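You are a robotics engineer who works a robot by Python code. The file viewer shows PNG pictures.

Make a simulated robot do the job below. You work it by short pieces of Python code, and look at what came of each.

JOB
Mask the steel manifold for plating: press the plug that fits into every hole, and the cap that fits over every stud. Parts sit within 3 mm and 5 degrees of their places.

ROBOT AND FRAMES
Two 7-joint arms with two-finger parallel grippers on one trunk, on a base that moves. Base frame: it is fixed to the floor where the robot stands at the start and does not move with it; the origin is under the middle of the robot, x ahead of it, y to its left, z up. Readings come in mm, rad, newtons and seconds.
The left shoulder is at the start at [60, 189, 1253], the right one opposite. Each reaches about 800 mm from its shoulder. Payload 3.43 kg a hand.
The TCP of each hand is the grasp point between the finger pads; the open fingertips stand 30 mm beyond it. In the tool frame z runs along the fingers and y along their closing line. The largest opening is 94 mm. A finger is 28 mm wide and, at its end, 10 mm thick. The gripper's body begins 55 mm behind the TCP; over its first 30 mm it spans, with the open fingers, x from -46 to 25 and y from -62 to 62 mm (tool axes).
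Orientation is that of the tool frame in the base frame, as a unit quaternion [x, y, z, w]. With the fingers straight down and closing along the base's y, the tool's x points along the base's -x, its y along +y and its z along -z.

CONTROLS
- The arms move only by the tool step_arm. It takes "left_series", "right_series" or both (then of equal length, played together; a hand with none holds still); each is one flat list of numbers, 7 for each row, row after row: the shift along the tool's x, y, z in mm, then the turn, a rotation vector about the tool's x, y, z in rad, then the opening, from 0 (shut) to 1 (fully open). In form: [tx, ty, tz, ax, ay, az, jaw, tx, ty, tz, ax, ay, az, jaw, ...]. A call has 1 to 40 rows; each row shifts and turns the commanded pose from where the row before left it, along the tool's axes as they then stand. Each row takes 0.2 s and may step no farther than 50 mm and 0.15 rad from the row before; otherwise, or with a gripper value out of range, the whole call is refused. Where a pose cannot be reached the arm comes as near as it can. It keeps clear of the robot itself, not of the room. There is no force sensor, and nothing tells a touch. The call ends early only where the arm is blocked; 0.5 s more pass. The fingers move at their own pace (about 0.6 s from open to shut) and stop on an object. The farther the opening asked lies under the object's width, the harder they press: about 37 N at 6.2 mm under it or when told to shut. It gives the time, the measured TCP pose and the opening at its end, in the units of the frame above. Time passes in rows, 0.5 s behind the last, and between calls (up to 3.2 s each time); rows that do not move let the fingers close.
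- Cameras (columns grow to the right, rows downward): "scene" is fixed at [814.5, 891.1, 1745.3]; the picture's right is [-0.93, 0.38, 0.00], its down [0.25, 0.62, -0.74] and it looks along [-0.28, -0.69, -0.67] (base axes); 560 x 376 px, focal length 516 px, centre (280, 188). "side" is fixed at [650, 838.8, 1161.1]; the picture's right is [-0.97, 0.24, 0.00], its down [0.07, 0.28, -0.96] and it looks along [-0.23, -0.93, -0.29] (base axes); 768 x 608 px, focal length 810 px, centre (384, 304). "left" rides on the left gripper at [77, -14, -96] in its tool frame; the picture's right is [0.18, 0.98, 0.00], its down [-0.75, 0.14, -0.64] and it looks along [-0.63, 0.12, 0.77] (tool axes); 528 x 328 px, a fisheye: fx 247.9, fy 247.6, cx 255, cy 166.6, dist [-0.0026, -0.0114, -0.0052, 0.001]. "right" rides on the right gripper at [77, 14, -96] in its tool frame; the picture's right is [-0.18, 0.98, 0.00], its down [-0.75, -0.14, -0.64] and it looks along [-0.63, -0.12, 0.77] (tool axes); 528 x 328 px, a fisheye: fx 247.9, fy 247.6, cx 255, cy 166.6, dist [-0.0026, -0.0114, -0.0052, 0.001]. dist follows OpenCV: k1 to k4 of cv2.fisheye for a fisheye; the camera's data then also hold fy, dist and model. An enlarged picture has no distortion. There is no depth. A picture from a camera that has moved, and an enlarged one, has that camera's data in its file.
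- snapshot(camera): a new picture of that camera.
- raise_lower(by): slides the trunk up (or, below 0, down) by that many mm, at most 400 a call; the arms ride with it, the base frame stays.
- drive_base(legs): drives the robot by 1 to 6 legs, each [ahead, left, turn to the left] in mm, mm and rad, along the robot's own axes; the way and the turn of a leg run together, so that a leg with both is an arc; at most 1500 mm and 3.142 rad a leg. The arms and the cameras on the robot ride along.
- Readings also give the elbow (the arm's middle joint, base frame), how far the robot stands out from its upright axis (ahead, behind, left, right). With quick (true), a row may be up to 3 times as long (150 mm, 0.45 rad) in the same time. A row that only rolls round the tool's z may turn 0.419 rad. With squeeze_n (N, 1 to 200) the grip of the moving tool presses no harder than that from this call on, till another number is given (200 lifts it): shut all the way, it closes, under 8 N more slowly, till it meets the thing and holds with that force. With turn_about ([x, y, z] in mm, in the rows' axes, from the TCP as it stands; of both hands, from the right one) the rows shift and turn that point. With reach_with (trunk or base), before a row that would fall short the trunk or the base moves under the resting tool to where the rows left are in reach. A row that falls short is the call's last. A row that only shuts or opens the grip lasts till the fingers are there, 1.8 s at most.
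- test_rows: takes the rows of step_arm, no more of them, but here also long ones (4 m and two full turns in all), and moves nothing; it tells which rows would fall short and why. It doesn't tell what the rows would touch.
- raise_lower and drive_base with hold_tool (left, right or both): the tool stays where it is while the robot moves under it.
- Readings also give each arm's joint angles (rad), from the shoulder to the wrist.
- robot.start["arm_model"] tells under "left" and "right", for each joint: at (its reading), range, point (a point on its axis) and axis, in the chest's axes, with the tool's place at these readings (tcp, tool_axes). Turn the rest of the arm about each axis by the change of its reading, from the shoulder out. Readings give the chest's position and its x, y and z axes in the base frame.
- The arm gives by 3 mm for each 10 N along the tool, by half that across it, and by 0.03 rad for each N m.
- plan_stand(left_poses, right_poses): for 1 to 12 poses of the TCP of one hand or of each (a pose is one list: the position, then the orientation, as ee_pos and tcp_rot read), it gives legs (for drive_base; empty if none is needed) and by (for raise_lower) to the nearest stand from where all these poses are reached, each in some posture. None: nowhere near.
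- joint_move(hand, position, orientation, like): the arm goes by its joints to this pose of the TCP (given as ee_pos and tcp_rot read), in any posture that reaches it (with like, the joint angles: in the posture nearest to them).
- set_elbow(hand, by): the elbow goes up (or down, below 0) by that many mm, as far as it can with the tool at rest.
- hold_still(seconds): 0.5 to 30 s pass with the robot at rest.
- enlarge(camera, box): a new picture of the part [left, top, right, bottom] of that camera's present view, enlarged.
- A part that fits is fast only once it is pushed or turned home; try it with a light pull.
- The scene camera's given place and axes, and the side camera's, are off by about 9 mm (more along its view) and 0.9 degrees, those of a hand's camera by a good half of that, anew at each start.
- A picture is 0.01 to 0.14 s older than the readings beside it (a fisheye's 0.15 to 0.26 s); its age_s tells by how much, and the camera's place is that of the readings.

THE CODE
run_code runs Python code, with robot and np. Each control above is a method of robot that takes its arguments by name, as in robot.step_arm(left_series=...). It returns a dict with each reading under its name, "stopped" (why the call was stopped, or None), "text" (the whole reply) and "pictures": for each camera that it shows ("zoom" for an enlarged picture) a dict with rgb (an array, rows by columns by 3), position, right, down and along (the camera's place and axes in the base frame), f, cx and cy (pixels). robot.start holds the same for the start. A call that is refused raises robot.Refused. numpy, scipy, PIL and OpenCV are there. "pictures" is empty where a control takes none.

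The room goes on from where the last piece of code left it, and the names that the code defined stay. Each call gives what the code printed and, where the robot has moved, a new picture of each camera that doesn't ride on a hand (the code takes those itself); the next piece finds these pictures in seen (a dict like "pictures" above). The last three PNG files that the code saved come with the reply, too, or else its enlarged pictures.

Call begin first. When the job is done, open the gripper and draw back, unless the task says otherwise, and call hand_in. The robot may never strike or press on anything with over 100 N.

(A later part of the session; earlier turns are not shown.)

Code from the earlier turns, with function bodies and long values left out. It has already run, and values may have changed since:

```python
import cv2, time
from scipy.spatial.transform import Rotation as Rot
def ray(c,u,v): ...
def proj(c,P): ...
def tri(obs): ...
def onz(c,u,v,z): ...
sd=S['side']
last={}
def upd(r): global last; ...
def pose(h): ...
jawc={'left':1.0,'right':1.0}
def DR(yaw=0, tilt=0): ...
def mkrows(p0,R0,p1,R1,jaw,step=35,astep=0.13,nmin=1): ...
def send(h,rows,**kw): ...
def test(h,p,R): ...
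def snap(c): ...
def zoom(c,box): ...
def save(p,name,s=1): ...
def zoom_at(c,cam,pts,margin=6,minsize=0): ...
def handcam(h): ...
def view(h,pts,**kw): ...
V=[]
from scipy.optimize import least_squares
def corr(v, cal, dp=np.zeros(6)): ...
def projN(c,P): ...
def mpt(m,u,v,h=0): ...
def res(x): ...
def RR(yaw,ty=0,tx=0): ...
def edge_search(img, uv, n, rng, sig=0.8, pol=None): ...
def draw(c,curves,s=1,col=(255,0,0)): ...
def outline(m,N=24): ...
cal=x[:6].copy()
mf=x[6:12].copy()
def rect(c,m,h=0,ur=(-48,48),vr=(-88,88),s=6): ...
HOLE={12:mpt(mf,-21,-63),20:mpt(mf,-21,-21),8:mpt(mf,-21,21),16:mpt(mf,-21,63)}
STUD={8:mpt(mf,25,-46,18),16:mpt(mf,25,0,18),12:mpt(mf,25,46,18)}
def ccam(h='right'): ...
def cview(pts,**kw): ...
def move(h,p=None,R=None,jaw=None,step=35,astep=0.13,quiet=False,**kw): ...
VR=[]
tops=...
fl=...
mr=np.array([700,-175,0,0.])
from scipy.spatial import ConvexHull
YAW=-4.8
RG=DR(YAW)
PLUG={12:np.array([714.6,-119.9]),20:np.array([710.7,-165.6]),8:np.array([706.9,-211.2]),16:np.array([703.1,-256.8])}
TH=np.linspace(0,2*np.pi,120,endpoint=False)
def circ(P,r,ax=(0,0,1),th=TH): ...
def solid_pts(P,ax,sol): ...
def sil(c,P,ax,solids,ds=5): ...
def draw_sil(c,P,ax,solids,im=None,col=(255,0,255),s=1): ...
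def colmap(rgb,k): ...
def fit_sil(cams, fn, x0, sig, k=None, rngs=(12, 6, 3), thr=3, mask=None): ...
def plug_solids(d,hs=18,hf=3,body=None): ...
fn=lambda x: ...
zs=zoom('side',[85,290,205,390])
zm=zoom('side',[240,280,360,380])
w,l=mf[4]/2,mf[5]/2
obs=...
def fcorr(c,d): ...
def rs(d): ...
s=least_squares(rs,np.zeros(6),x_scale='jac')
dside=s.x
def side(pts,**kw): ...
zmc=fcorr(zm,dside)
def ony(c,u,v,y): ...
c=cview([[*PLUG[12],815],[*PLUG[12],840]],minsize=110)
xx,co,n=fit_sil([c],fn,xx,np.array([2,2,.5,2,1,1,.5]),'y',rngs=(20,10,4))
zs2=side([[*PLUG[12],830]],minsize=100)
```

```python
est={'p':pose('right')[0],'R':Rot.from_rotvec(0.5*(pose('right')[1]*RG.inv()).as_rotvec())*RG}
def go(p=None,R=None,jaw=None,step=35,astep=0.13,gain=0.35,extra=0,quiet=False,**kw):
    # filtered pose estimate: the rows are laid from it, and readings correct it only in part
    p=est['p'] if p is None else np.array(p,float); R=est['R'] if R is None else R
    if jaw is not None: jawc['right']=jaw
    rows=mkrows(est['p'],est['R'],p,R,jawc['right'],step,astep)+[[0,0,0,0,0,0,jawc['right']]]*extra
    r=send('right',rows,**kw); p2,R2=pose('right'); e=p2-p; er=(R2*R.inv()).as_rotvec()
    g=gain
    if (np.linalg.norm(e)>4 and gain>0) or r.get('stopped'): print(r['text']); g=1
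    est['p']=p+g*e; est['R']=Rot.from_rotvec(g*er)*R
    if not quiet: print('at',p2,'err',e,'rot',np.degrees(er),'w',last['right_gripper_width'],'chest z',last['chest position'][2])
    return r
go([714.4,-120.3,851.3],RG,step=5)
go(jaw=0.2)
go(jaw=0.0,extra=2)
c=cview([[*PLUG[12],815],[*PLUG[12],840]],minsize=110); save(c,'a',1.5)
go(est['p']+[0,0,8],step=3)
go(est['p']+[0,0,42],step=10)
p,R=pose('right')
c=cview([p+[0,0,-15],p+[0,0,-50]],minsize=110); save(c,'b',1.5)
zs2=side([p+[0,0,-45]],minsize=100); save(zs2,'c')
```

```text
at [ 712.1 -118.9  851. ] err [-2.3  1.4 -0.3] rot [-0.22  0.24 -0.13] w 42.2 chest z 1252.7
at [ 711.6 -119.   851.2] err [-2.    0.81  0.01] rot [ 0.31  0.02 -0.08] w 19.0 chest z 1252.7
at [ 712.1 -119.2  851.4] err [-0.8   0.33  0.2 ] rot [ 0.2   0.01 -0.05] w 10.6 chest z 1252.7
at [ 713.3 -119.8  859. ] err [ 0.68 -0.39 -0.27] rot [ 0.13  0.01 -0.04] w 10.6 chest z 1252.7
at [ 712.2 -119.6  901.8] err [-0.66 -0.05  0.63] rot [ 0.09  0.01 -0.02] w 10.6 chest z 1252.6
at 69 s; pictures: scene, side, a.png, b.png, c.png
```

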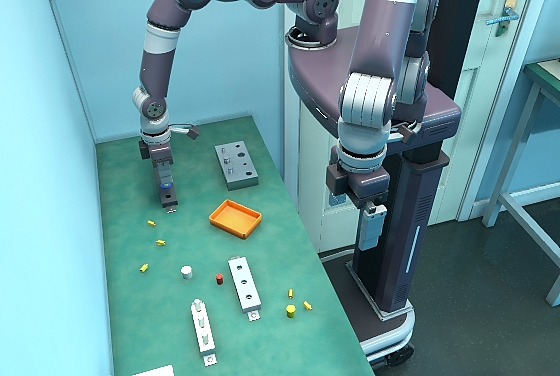

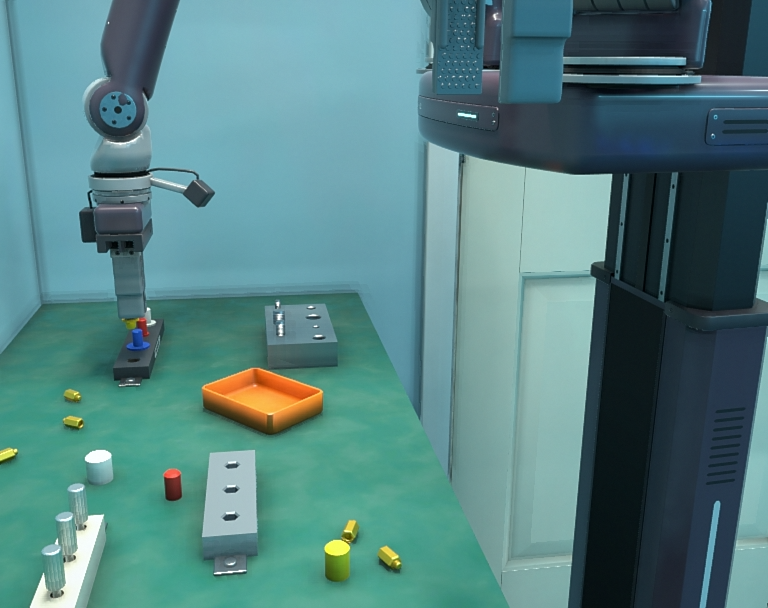

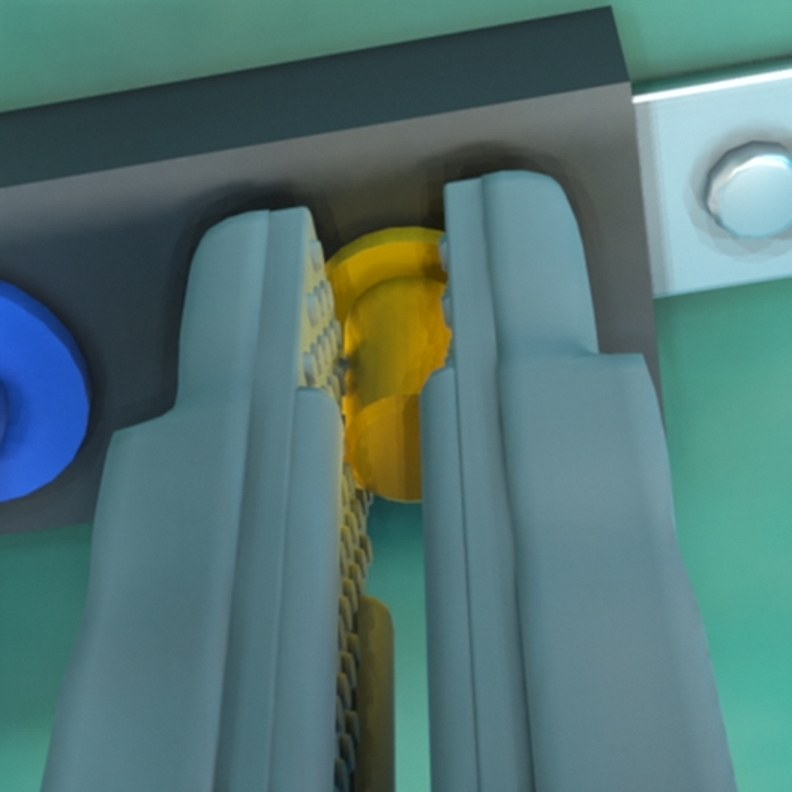

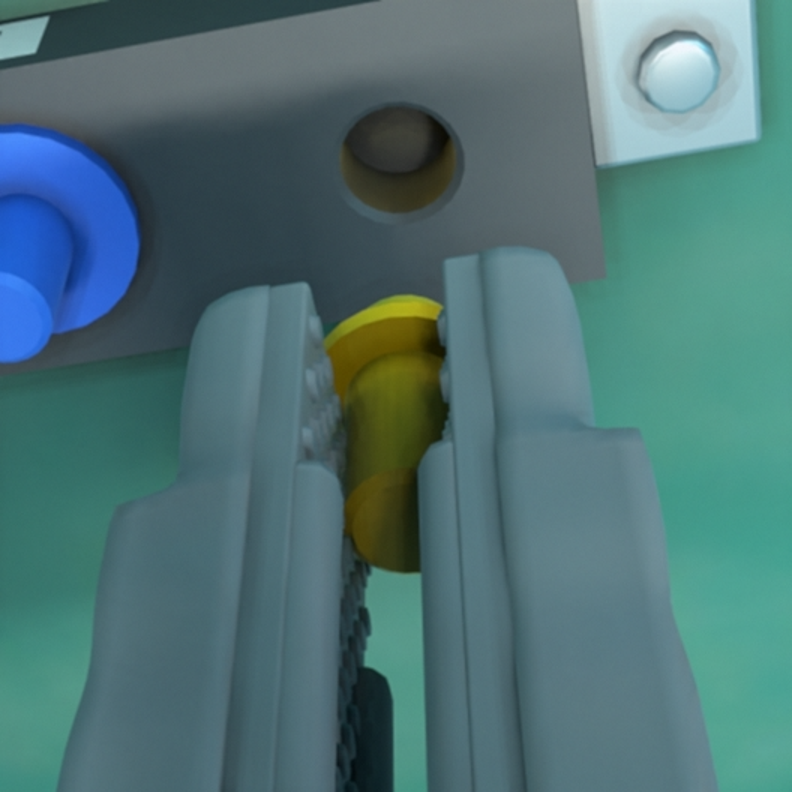

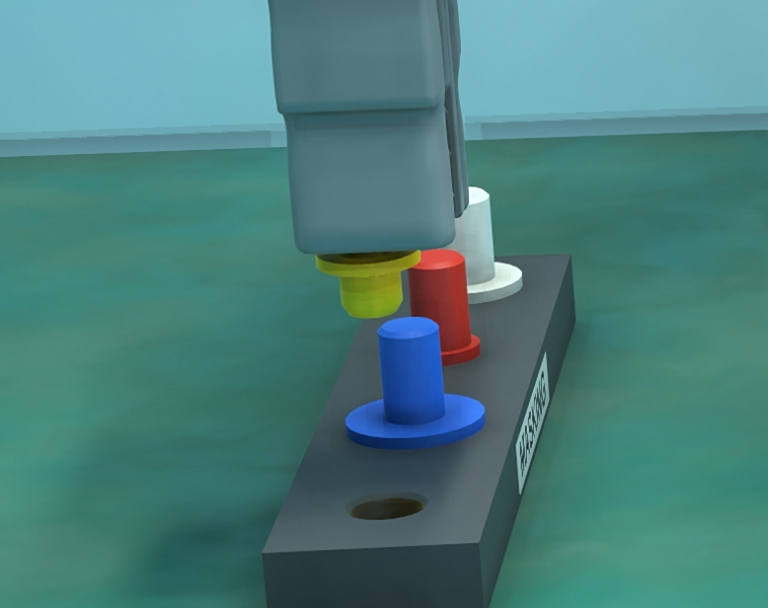

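```python
HUV={12:(-21,-63),20:(-21,-21),8:(-21,21),16:(-21,63)}
def man_curves(holes):
    cs=[(P,False) for P in outline(mf,40)]
    for d in holes: cs.append((circ(HOLE[d],d/2+0.95,th=TH[::4]),True))
    return cs
def localize(holes=(),show=None):
    z=zoom('right',[110,10,420,260]); z['tcp']=pose('right'); dp=np.zeros(6)
    cs=man_curves(holes)
    for rng in(7,3):
        c=corr(z,cal,dp); O=[]
        for P,closed in cs:
            if ((P-c['position'])@c['along']).min()<20: continue
            uv=projN(c,P); d=np.roll(uv,-1,0)-np.roll(uv,1,0) if closed else np.tile(uv[-1]-uv[0],(len(uv),1))
            n=np.stack([-d[:,1],d[:,0]],-1); n/=np.linalg.norm(n,axis=1)[:,None]
            t,g=edge_search(z['rgb'],uv,n,rng); ok=g>5
            O.append((P[ok],(uv+t[:,None]*n)[ok],n[ok]))
        P,q,n=[np.concatenate([o[k] for o in O]) for k in range(3)]
        def rs(d):
            r=((projN(corr(z,cal,d),P)-q)*n).sum(1)/max(.5,rng/5)
            return np.r_[d[:3]/0.8,d[3:]/0.002,np.sign(r)*np.sqrt(np.log1p(r*r))]
        s=least_squares(rs,dp,x_scale='jac',max_nfev=40); dp=s.x
    c=corr(z,cal,dp)
    if show: save(draw(c,[P for P,_ in cs],s=1.5),show)
    return c,dp,int((np.abs(s.fun[6:])<0.8).sum())
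go([712,-120,920])
tgt=HOLE[12]
go([tgt[0]-1.8,tgt[1],920]); go([tgt[0]-1.8,tgt[1],884],step=12,extra=1)
c,dp,n=localize((20,8,16),'a'); print('dp',dp[:3],np.degrees(dp[3:]),n,'tcp',c['tcp'][0],np.degrees((c['tcp'][1]*RG.inv()).as_rotvec()))
zs2=side([tgt+[0,0,8]],minsize=70); 
def psol(d): return [[(0,d/2+3.75),(2.5,d/2+3.75)],[(0,d/2-.25),(-8,d/2-.25),(-10,d/2-1.5)]]
P0=c['tcp'][0]+c['tcp'][1].apply([-2,0,35.3])
fn2=lambda x:(np.array([x[0],P0[1],x[1]]),(x[2],0,1),[[(0,x[3]),(2.5,x[3])],[(0,x[4]),(-x[5]+x[6],x[4]),(-x[5],x[4]-x[7])]])
xx,co,n=fit_sil([zs2],fn2,[P0[0],P0[2],0,9.75,5.75,10,2,1],np.array([3,3,.05,1,1,2,1,1]),'y',rngs=(20,10,4)); print(P0,xx,co,n)
im=draw_sil(zs2,*fn2(xx)); save(draw(dict(zs2,rgb=im),[circ(tgt,7,th=TH[::4])]),'b')
```

```text
at [ 711.4 -120.1  922.3] err [-0.6 -0.1  2.3] rot [0.06 0.   0.1 ] w 10.6 chest z 1252.6
at [ 482.3 -232.9  920. ] err [ 0.68 -0.06  0.  ] rot [-0.31  0.02 -0.05] w 10.6 chest z 1252.6
at [ 481.6 -233.6  883.6] err [-0.02 -0.76 -0.4 ] rot [-0.09  0.01 -0.03] w 10.6 chest z 1252.6
dp [ 1.22 -0.05  4.89] [ 0.03 -0.01  0.08] 164 tcp [ 482.82 -233.65  888.49] [ 0.03  0.1  -0.05]
[ 484.74 -233.8   853.18] [486.5  854.92  -0.02   9.75   6.42   9.24   1.56   1.98] 0.2834407647149344 24
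at 73 s; pictures: scene, side, a.png, b.png
```

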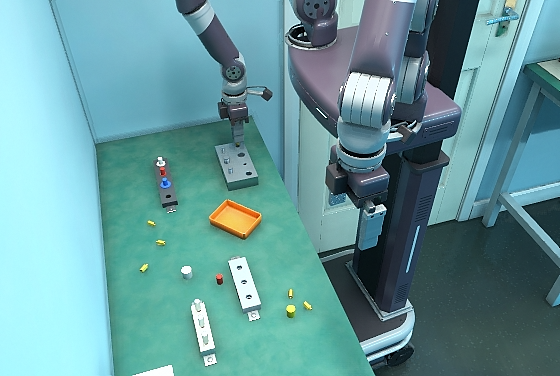

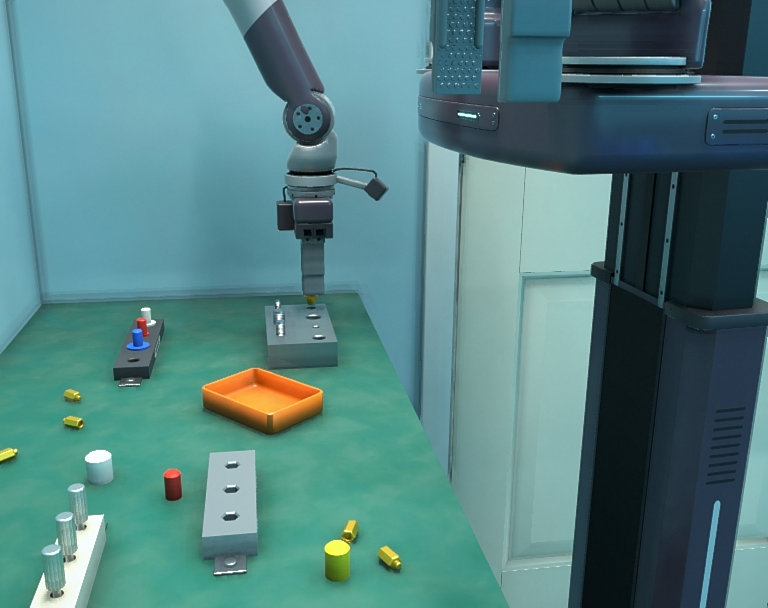

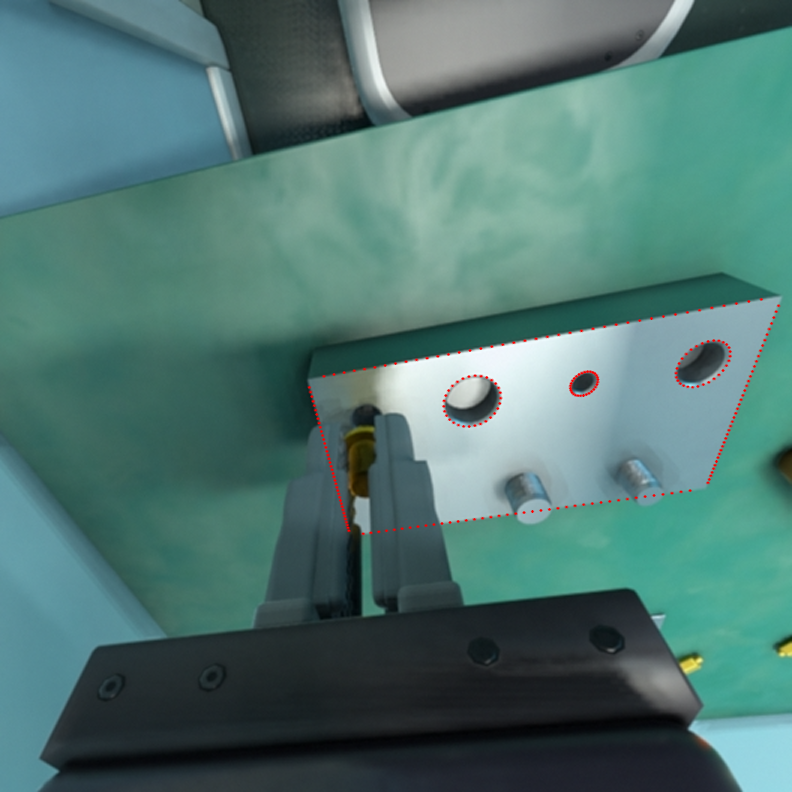

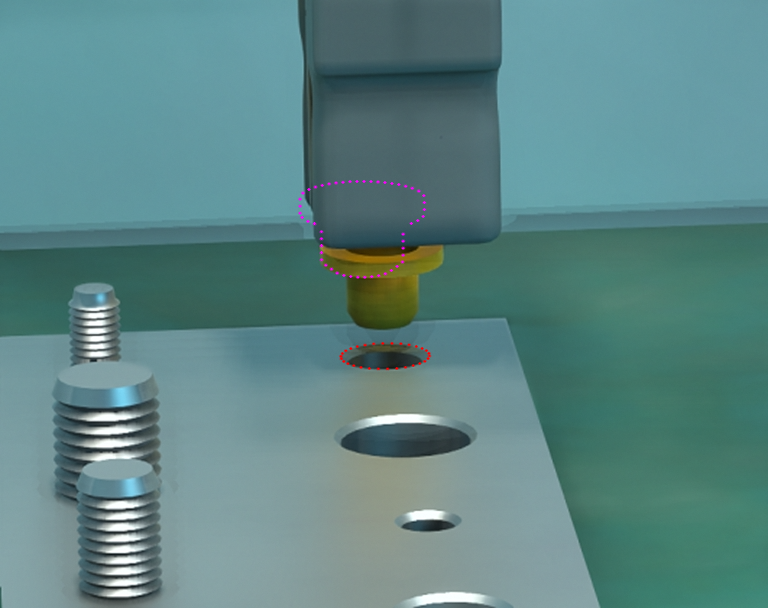

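```python
upd(robot.hold_still(seconds=0.7)); print(pose('right')[0])
c,dp,n=localize((20,8,16),'a'); print('dp',dp[:3],np.degrees(dp[3:]),n,'tcp',c['tcp'][0],np.degrees((c['tcp'][1]*RG.inv()).as_rotvec()),c['f'],c['cx'],c['cy'],c['age_s'])
zs2=side([tgt+[0,0,8]],minsize=70); 
P0=pose('right')[0]+c['tcp'][1].apply([-2,0,35.8])
xx,co,n=fit_sil([zs2],fn2,[P0[0],P0[2],0,9.75,5.75,10,2,1],np.array([3,3,.05,1,1,2,1,1]),'y',rngs=(20,10,4)); print(P0,xx,co,n)
im=draw_sil(zs2,*fn2(xx)); save(draw(dict(zs2,rgb=im),[circ(tgt,7,th=TH[::4])]),'b')
```

```text
[ 481.5 -233.6  884. ]
dp [ 0.29 -0.05  0.08] [-0.08  0.    0.04] 167 tcp [ 481.79 -233.65  884.08] [-0.07  0.12 -0.09] 296.7 238.9 330.2 0.216
[ 483.42 -233.82  848.2 ] [483.61 843.99   0.     9.5    5.51   7.03   1.89   1.34] 0.3150241916200011 62
at 73 s; pictures: scene, side, a.png, b.png
```

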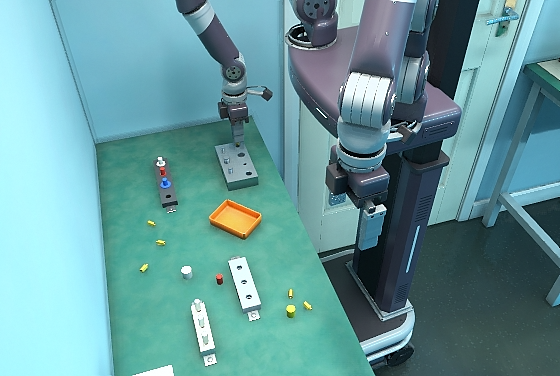

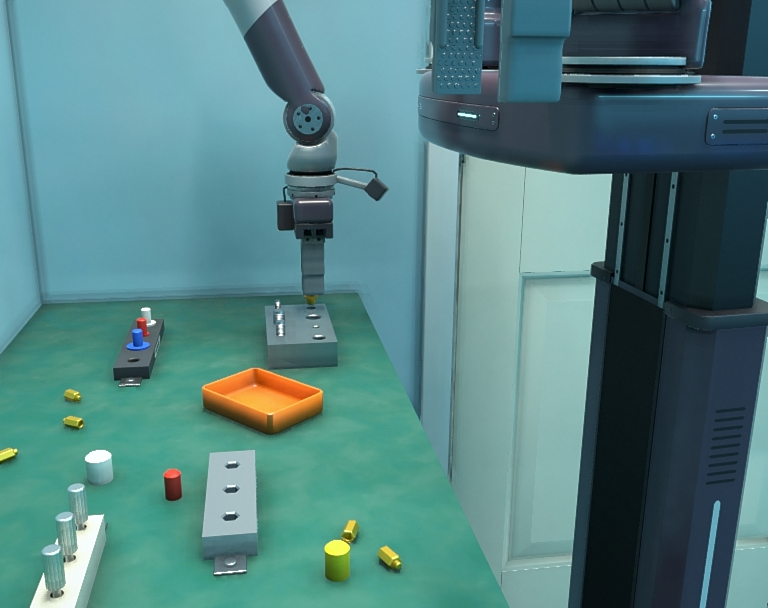

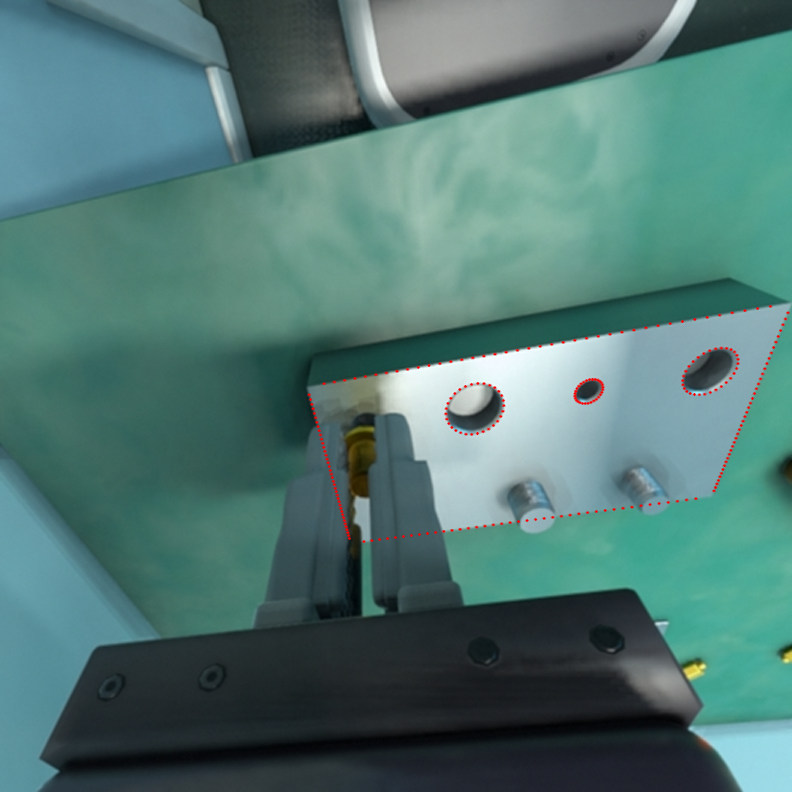

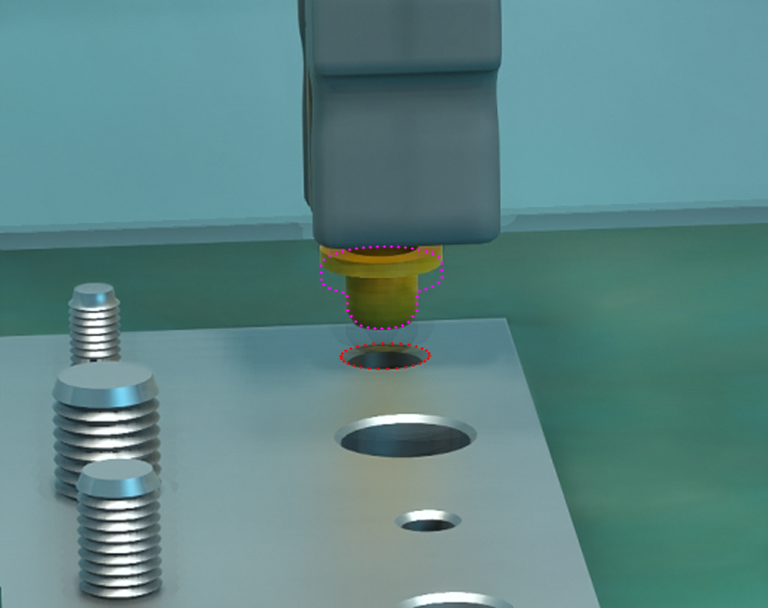

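```python
def rel(d,**kw): return go(est['p']+np.array(d,float),**kw)
def rest(t=0.7): upd(robot.hold_still(seconds=t))
def psol(d): return [[(0,d/2+3.6),(2.5,d/2+3.6)],[(0,d/2-.5),(-8.2,d/2-.5),(-10,d/2-1.8)]]
def measure_plug(d,k,holes,inh):
    c,dp,n=localize(holes); p,R=c['tcp']; P0=p+R.apply(inh); tgt=HOLE[d]
    zs=side([tgt+[0,0,8]],minsize=70)
    fn=lambda x:(np.array([x[0],P0[1],x[1]]),(x[2],0,1),[[(0,x[3]),(2.5,x[3])],[(0,x[4]),(-x[5]+1.8,x[4]),(-x[5],x[4]-1.3)]])
    xx,co,m=fit_sil([zs],fn,[P0[0],P0[2],0,d/2+3.6,d/2-.5,10],np.array([3,2,.03,1,1,1]),k,rngs=(14,7,3),mask=lambda ci,si,q,n:n[:,1]>-0.2)
    print('tcp',p,'dp',dp[:3],n,'rot',np.degrees((R*RG.inv()).as_rotvec()),'\n pred',P0,'side fit',xx,round(co,2),m,'\n offset to hole',np.array([xx[0],P0[1],xx[1]])-tgt)
    im=draw_sil(zs,*fn(xx)); save(draw(dict(zs,rgb=im),[circ(tgt,d/2+1,th=TH[::4])]),'b')
    h=cview([pose('right')[0]+[0,0,-30]],minsize=70); p1,R1=pose('right')
    im=draw_sil(h,p1+R1.apply(inh),R1.apply([0,0,-1]),[[(2.5,6),(20.5,6),(21.5,5)],psol(d)[0]])
    w=last['right_gripper_width']
    save(draw(dict(h,rgb=im),[p1+R1.apply([[14,s*w/2,z] for s in(-1,1) for z in(30,25,20)])]),'a')
    return np.array([xx[0],P0[1],xx[1]])-tgt
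rel([-0.15,0.95,-2],gain=0); rest()
off=measure_plug(12,'y',(20,8,16),[-1.9,0,36.3])
```

```text
at [ 480.1 -231.7  881.7] err [-1.37  0.46 -0.16] rot [-0.06  0.   -0.02] w 10.6 chest z 1253.5
tcp [ 480.35 -230.29  882.16] dp [0.35 1.41 0.46] 154 rot [-0.05  0.14 -0.08] 
 pred [ 482.16 -230.48  845.86] side fit [483.86 845.67  -0.01   9.5    5.45   9.9 ] 0.04 55 
 offset to hole [ 0.44  2.36 14.24]
at 75 s; pictures: scene, side, b.png, a.png
```

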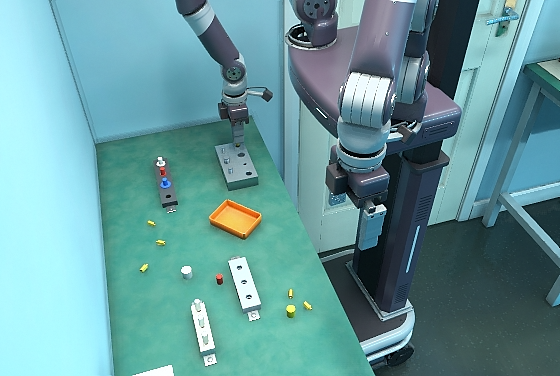

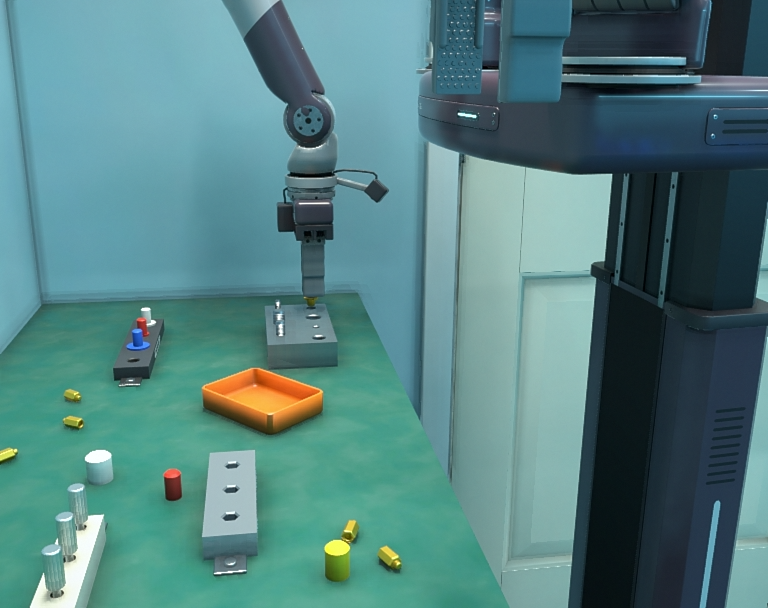

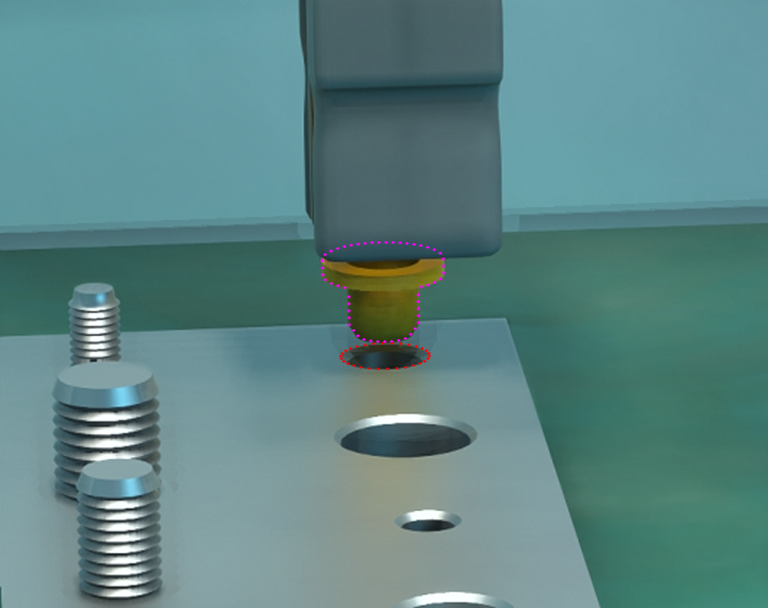

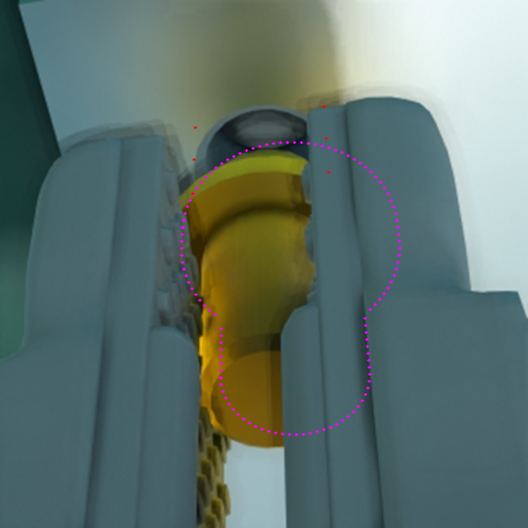

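```python
def mount(v):
    p,R=v['tcp']; M=Rot.from_matrix(np.c_[v['right'],v['down'],v['along']])
    return R.inv().apply(v['position']-p),R.inv()*M
ms=[mount(v) for v in V]; Rm=Rot.concatenate([m[1] for m in ms]).mean()
for t,Rr in ms: print(t,np.degrees((Rr*Rm.inv()).as_rotvec()))
print(np.mean([m[0] for m in ms],0),Rm.as_matrix().T)
for i in range(3):
    z=zoom('right',[200,100,300,200]); z['tcp']=pose('right'); print(z['position'],mount(z)[0],np.degrees((mount(z)[1]*Rm.inv()).as_rotvec()),pose('right')[0])
    rest(0.5)
```

```text
[ 76.42  14.76 -95.98] [-0.05 -0.15 -0.08]
[ 75.67  15.36 -95.26] [ 0.01  0.   -0.01]
[ 76.49  15.63 -96.79] [-0.06  0.02 -0.03]
[ 75.35  16.   -94.94] [ 0.08 -0.1   0.07]
[ 77.94  15.09 -95.92] [-0.05  0.   -0.07]
[ 77.41  14.41 -94.89] [-0.07 -0.07  0.11]
[ 76.    13.33 -95.4 ] [ 0.01  0.05 -0.04]
[ 76.86  13.92 -95.92] [ 0.04  0.03 -0.05]
[ 76.7   14.01 -95.63] [-0.08  0.01 -0.06]
[ 75.3   14.58 -96.1 ] [0.04 0.05 0.04]
[ 76.44  13.44 -96.69] [-0.05 -0.01  0.07]
[ 78.51  13.94 -96.38] [0.18 0.03 0.11]
[ 77.32  13.54 -95.89] [0.13 0.03 0.  ]
[ 76.86  14.17 -96.59] [-0.14  0.08 -0.07]
[ 76.66  14.44 -95.88] [[-0.18  0.98 -0.  ]
 [-0.75 -0.14 -0.64]
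 [-0.63 -0.12  0.77]]
[ 404.9 -212.7  977.6] [ 76.65  12.47 -95.75] [ 0.   -0.07  0.05] [ 480.  -231.7  881.7]
[ 404.9 -212.7  977.6] [ 76.65  12.47 -95.75] [ 0.   -0.07  0.05] [ 480.  -231.7  881.7]
[ 404.9 -212.7  977.6] [ 76.65  12.47 -95.75] [ 0.   -0.07  0.05] [ 480.  -231.7  881.7]
at 76 s; pictures: scene, side, 140_zoom.png, 142_zoom.png, 144_zoom.png
```

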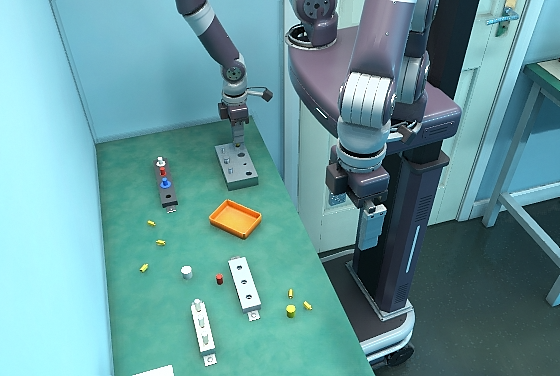

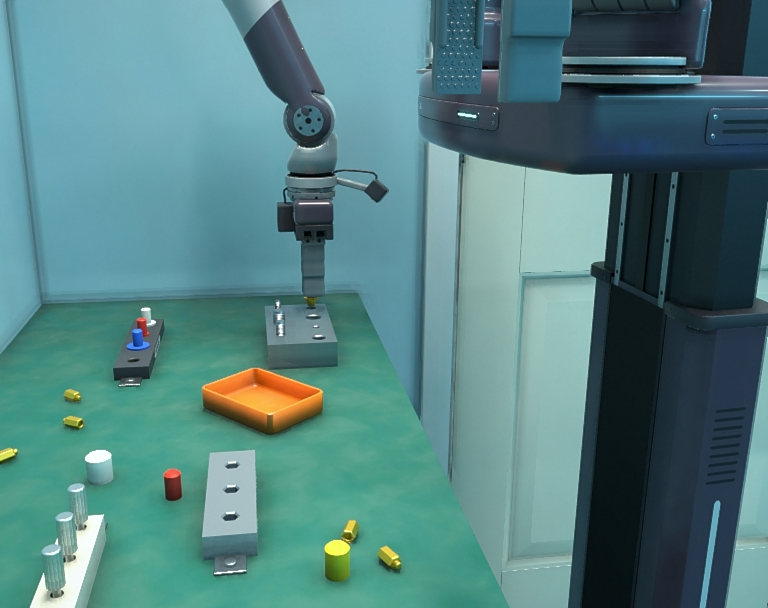

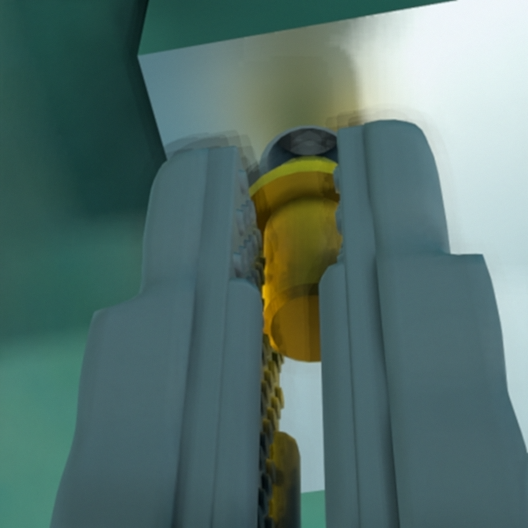

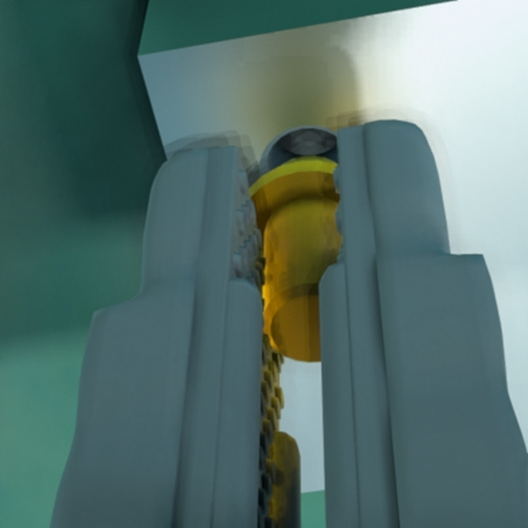

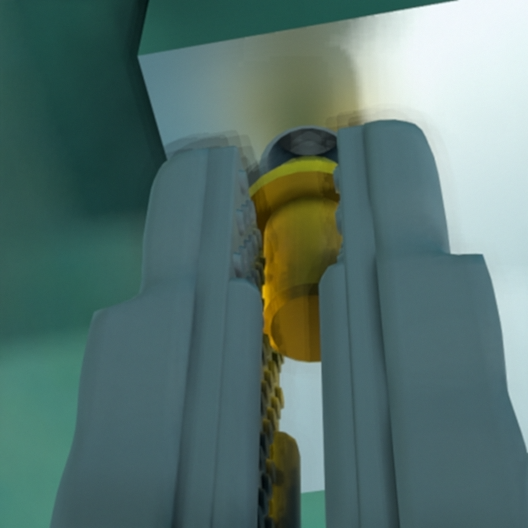

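```python
TM=np.array([76.7,14.3,-95.9])
def tag(z):
    M=Rot.from_matrix(np.c_[z['right'],z['down'],z['along']]); R=M*Rm.inv(); p=z['position']-R.apply(TM)
    # average with the arm's own reading, then rebuild the camera from that
    p1,R1=pose('right')
    if np.linalg.norm(p1-p)<5: p=(p+p1)/2; R=Rot.concatenate([R,R1]).mean()
    z=dict(z); z['tcp']=(p,R); z['position']=p+R.apply(TM); M=(R*Rm).as_matrix()
    z['right'],z['down'],z['along']=M.T
    return z
def cview(pts,**kw): return corr(tag(zoom_at('right',ccam(),pts,**kw)),cal)
def localize(holes=(),show=None,box=(110,10,420,260)):
    z=tag(zoom('right',box)); dp=np.zeros(6)
    cs=man_curves(holes)
    for rng in(6,3):
        c=corr(z,cal,dp); O=[]
        for P,closed in cs:
            if ((P-c['position'])@c['along']).min()<20: continue
            uv=projN(c,P); d=np.roll(uv,-1,0)-np.roll(uv,1,0) if closed else np.tile(uv[-1]-uv[0],(len(uv),1))
            n=np.stack([-d[:,1],d[:,0]],-1); n/=np.linalg.norm(n,axis=1)[:,None]
            t,g=edge_search(z['rgb'],uv,n,rng); ok=g>5
            O.append((P[ok],(uv+t[:,None]*n)[ok],n[ok]))
        P,q,n=[np.concatenate([o[k] for o in O]) for k in range(3)]
        def rs(d):
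            r=((projN(corr(z,cal,d),P)-q)*n).sum(1)/max(.5,rng/5)
            return np.r_[d[:3]/0.6,d[3:]/0.0015,np.sign(r)*np.sqrt(np.log1p(r*r))]
        s=least_squares(rs,dp,x_scale='jac',max_nfev=40); dp=s.x
    c=corr(z,cal,dp)
    if show: save(draw(c,[P for P,_ in cs],s=1.5),show)
    return c,dp,int((np.abs(s.fun[6:])<0.8).sum())
def measure_plug(d,k,holes,inh):
    c,dp,n=localize(holes); p,R=c['tcp']; P0=p+R.apply(inh); tgt=HOLE[d]
    zs=side([tgt+[0,0,8]],minsize=70)
    fn=lambda x:(np.array([x[0],P0[1],x[1]]),(x[2],0,1),[[(0,x[3]),(2.5,x[3])],[(0,x[4]),(-x[5]+1.8,x[4]),(-x[5],x[4]-1.3)]])
    xx,co,m=fit_sil([zs],fn,[P0[0],P0[2],0,d/2+3.5,d/2-.5,10],np.array([3,2,.03,1,1,1]),k,rngs=(14,7,3),mask=lambda ci,si,q,n:n[:,1]>-0.2)
    print('tcp',p,'dp',dp[:3],n,'rot',np.degrees((R*RG.inv()).as_rotvec()),'\n pred',P0,'side fit',xx,round(co,2),m,'\n offset to hole',np.array([xx[0],P0[1],xx[1]])-tgt)
    im=draw_sil(zs,*fn(xx)); save(draw(dict(zs,rgb=im),[circ(tgt,d/2+1,th=TH[::4])]),'b')
    h=corr(tag(zoom_at('right',ccam(),[pose('right')[0]+[0,0,-30]],minsize=70)),cal,dp); p1,R1=h['tcp']
    im=draw_sil(h,p1+R1.apply(inh),R1.apply([0,0,-1]),[[(2.5,6),(20.5,6),(21.5,5)],psol(d)[0]])
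    w=last['right_gripper_width']
    save(draw(dict(h,rgb=im),[p1+R1.apply([[14,s*w/2,z] for s in(-1,1) for z in(30,25,20)]),circ(tgt,d/2+1,th=TH[::3])]),'a')
    return np.array([xx[0],P0[1],xx[1]])-tgt
off=measure_plug(12,'y',(20,8,16),[-2.8,0,36.3])
```

```text
tcp [ 480.36 -232.22  882.08] dp [0.36 0.44 0.41] 159 rot [-0.02  0.1  -0.14] 
 pred [ 483.08 -232.47  845.78] side fit [483.52 845.09  -0.01   9.53   5.47   9.92] 0.04 55 
 offset to hole [ 0.1   0.37 13.65]
at 76 s; pictures: b.png, a.png
```

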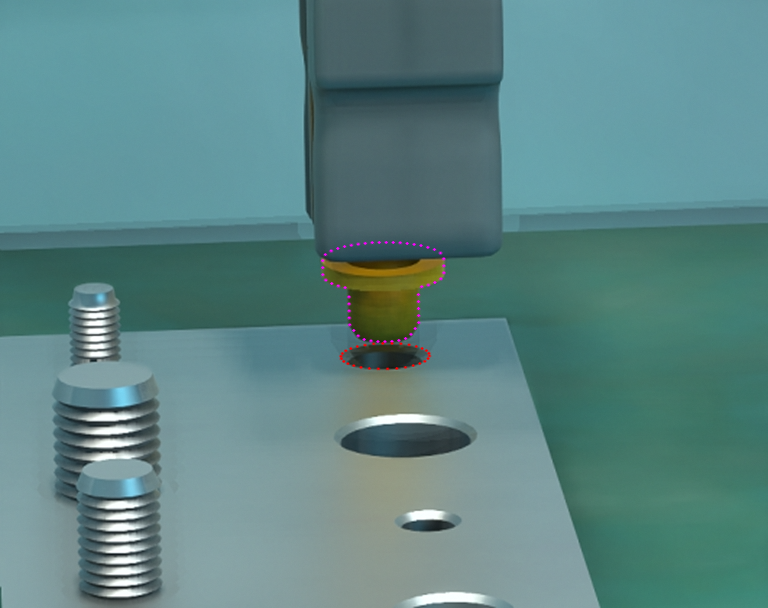

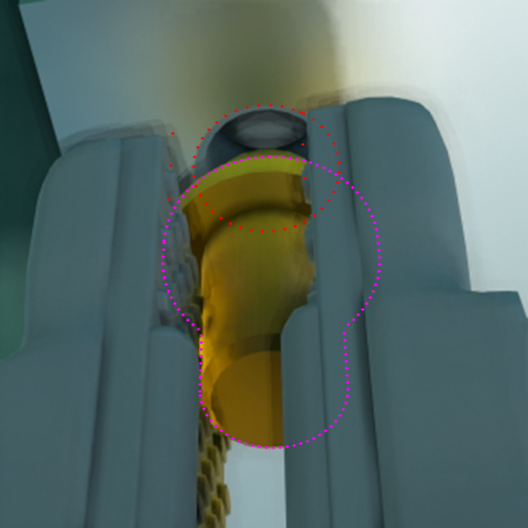

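```python
rel([-0.1,-0.2,-8],step=2,gain=0); rest(0.5)
a=side([HOLE[12]+[0,0,8]],minsize=70)
rel([0,0,-6],step=1.5,gain=0); rest(0.5)
b=side([HOLE[12]+[0,0,8]],minsize=70)
save(np.hstack([a['rgb'][100:500,130:640],b['rgb'][100:500,130:640]]),'b')
save(cview([pose('right')[0]+[0,0,-30]],minsize=70),'a')
```

```text
at [ 480.1 -233.1  876.1] err [-1.27 -0.74  2.24] rot [-0.06 -0.11 -0.02] w 10.6 chest z 1253.6
at [ 480.2 -232.5  870.3] err [-1.17 -0.14  2.44] rot [-0.29 -0.22 -0.02] w 10.6 chest z 1253.5
at 79 s; pictures: scene, side, b.png, a.png
```

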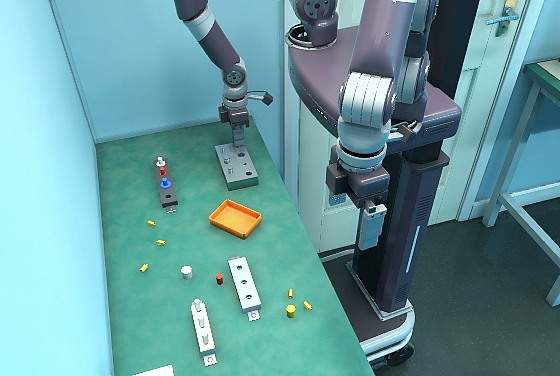

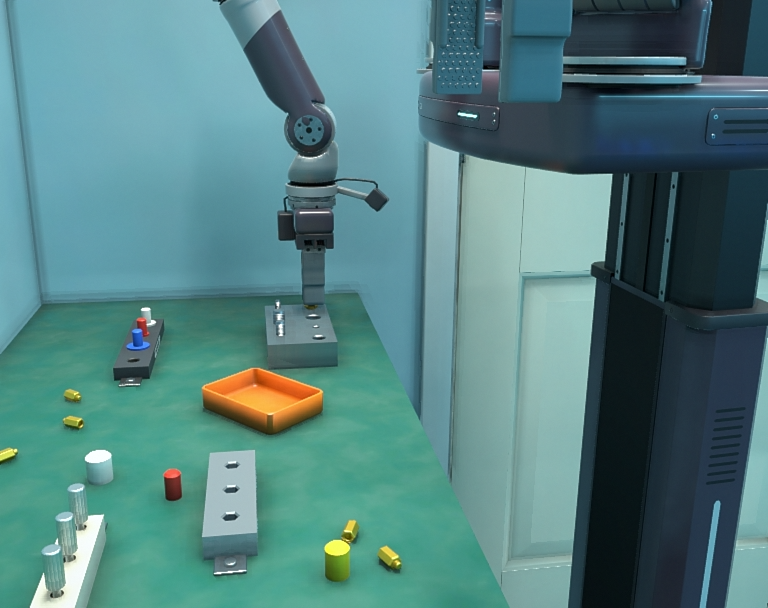

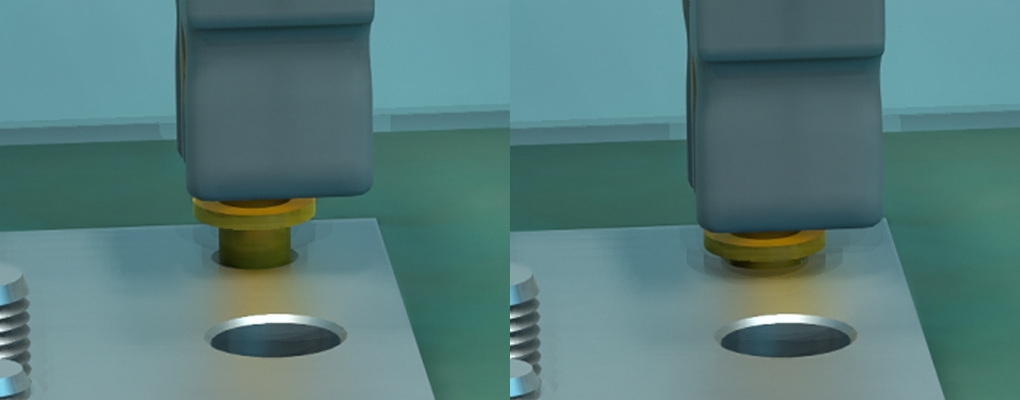

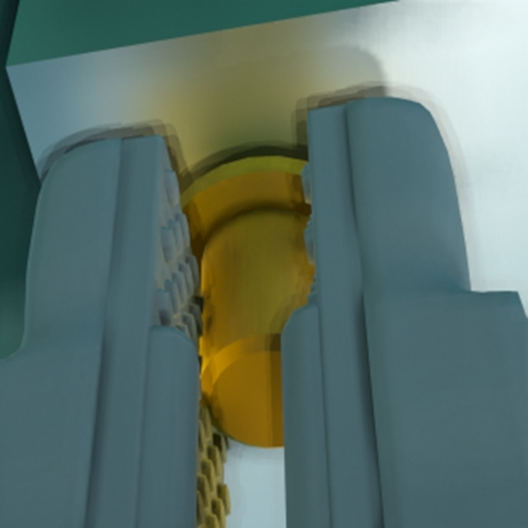

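```python
rel([0,0,-4],step=1.5,gain=0); rest(0.5)
a=side([HOLE[12]+[0,0,8]],minsize=70)
rel([0,0,-4],step=1.5,gain=0); rest(0.5)
b=side([HOLE[12]+[0,0,8]],minsize=70)
save(np.hstack([a['rgb'][100:500,130:640],b['rgb'][100:500,130:640]]),'b')
save(cview([pose('right')[0]+[0,0,-30]],minsize=70),'a')
```

```text
at [ 481.  -231.3  868.8] err [-0.37  1.06  4.94] rot [-0.18 -0.22 -0.02] w 10.6 chest z 1253.6
at [ 480.9 -231.3  868.7] err [-0.47  1.06  8.84] rot [-0.3  -0.33 -0.02] w 10.6 chest z 1252.6
at 82 s; pictures: scene, side, b.png, a.png
```

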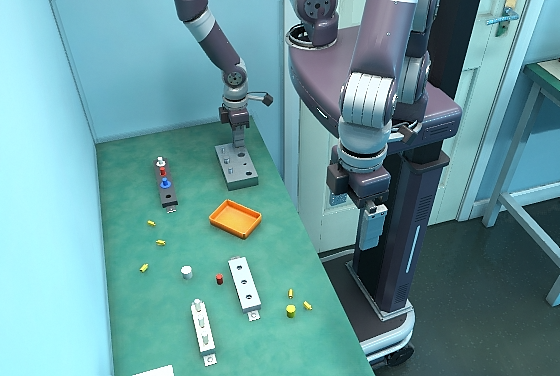

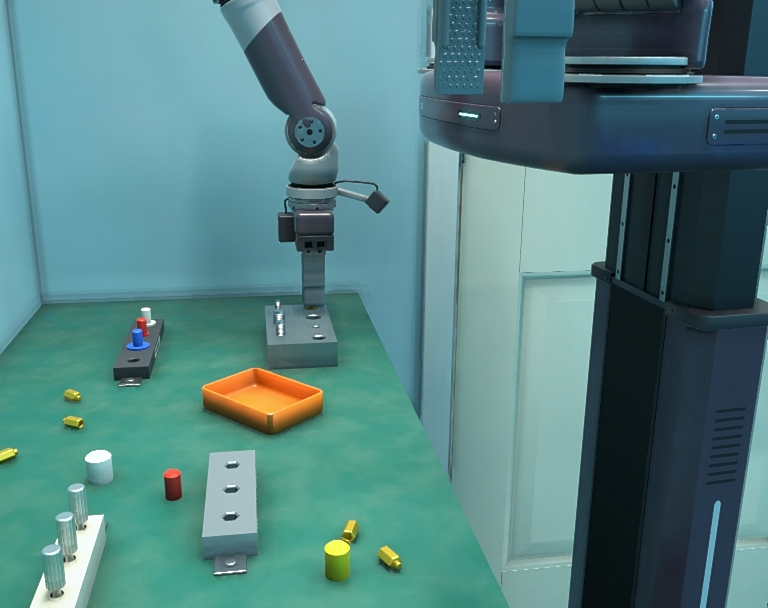

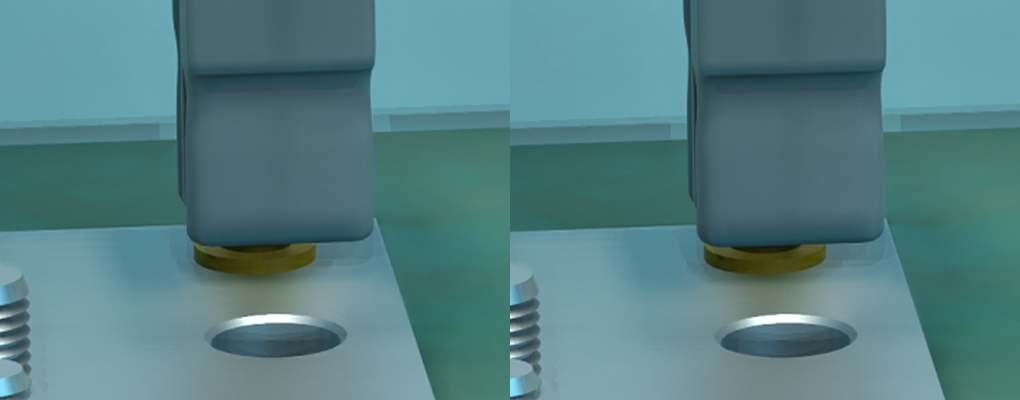

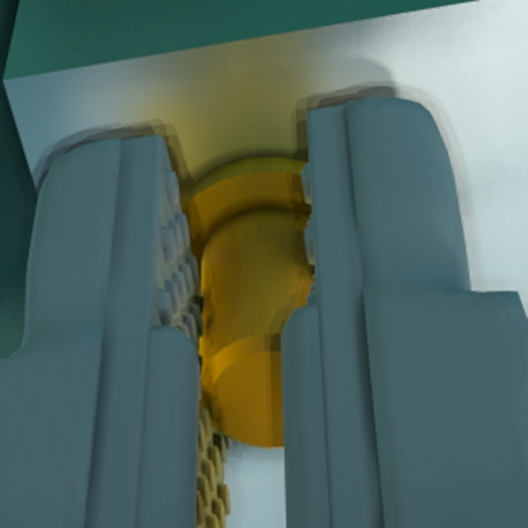

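```python
rel([0,0,8.6+1.3],step=2,gain=0); rest(0.5)
a=side([HOLE[12]+[0,0,8]],minsize=70)
rel([0,0,-8.3],step=2,gain=0)
rel([0,0,6.5],step=2,gain=0)
go(jaw=0.33,extra=1,gain=0)
rel([0,0,50],step=12); rest()
b=side([HOLE[12]+[0,0,8]],minsize=70)
def check_plug(d,k,z=None):
    zs=z or side([HOLE[d]+[0,0,8]],minsize=70); c,dp,n=localize([h for h in HOLE if h not in done and h!=d])
    h=corr(tag(zoom_at('right',ccam(),[HOLE[d]+[0,0,10]],minsize=70)),cal,dp)
    fn=lambda x:(x[:3],(x[3],x[4],1),[[(2.5,6),(20.5,6),(21.5,5)],[(0,d/2+3.55),(2.5,d/2+3.55)]])
    xx,co,m=fit_sil([zs,h],fn,[*HOLE[d],0,0],np.array([2,2,2,.05,.05]),k,rngs=(10,5,3))
    print('plug',d,'offset',xx[:3]-HOLE[d],'tilt deg',np.degrees(xx[3:]),round(co,2),m)
    return np.hstack([draw_sil(zs,*fn(xx))[40:568,120:648],draw_sil(h,*fn(xx))])
done=[]
save(check_plug(12,'y',b),'a'); done.append(12)
save(np.hstack([a['rgb'][100:500,130:640],b['rgb'][100:500,130:640]]),'b')
```

```text
at [ 481.2 -231.4  868.8] err [-0.17  0.96 -0.96] rot [-0.05  0.12 -0.02] w 10.6 chest z 1252.7
at [ 480.9 -231.4  868.7] err [-0.47  0.96  7.24] rot [-0.18 -0.33  0.09] w 10.6 chest z 1253.0
at [ 481.1 -231.4  868.8] err [-0.27  0.96  0.84] rot [-0.06 -0.11 -0.02] w 10.6 chest z 1253.4
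at [ 480.6 -231.1  868.7] err [-0.77  1.26  0.74] rot [-0.06 -0.11 -0.02] w 31.5 chest z 1253.6
at [ 481.7 -231.8  916.1] err [ 0.33  0.56 -1.86] rot [-0.17 -0.11 -0.02] w 31.5 chest z 1252.4
plug 12 offset [ 0.01  0.15 -0.01] tilt deg [-0.   -0.03] 0.3 223
at 89 s; pictures: scene, side, a.png, b.png
```

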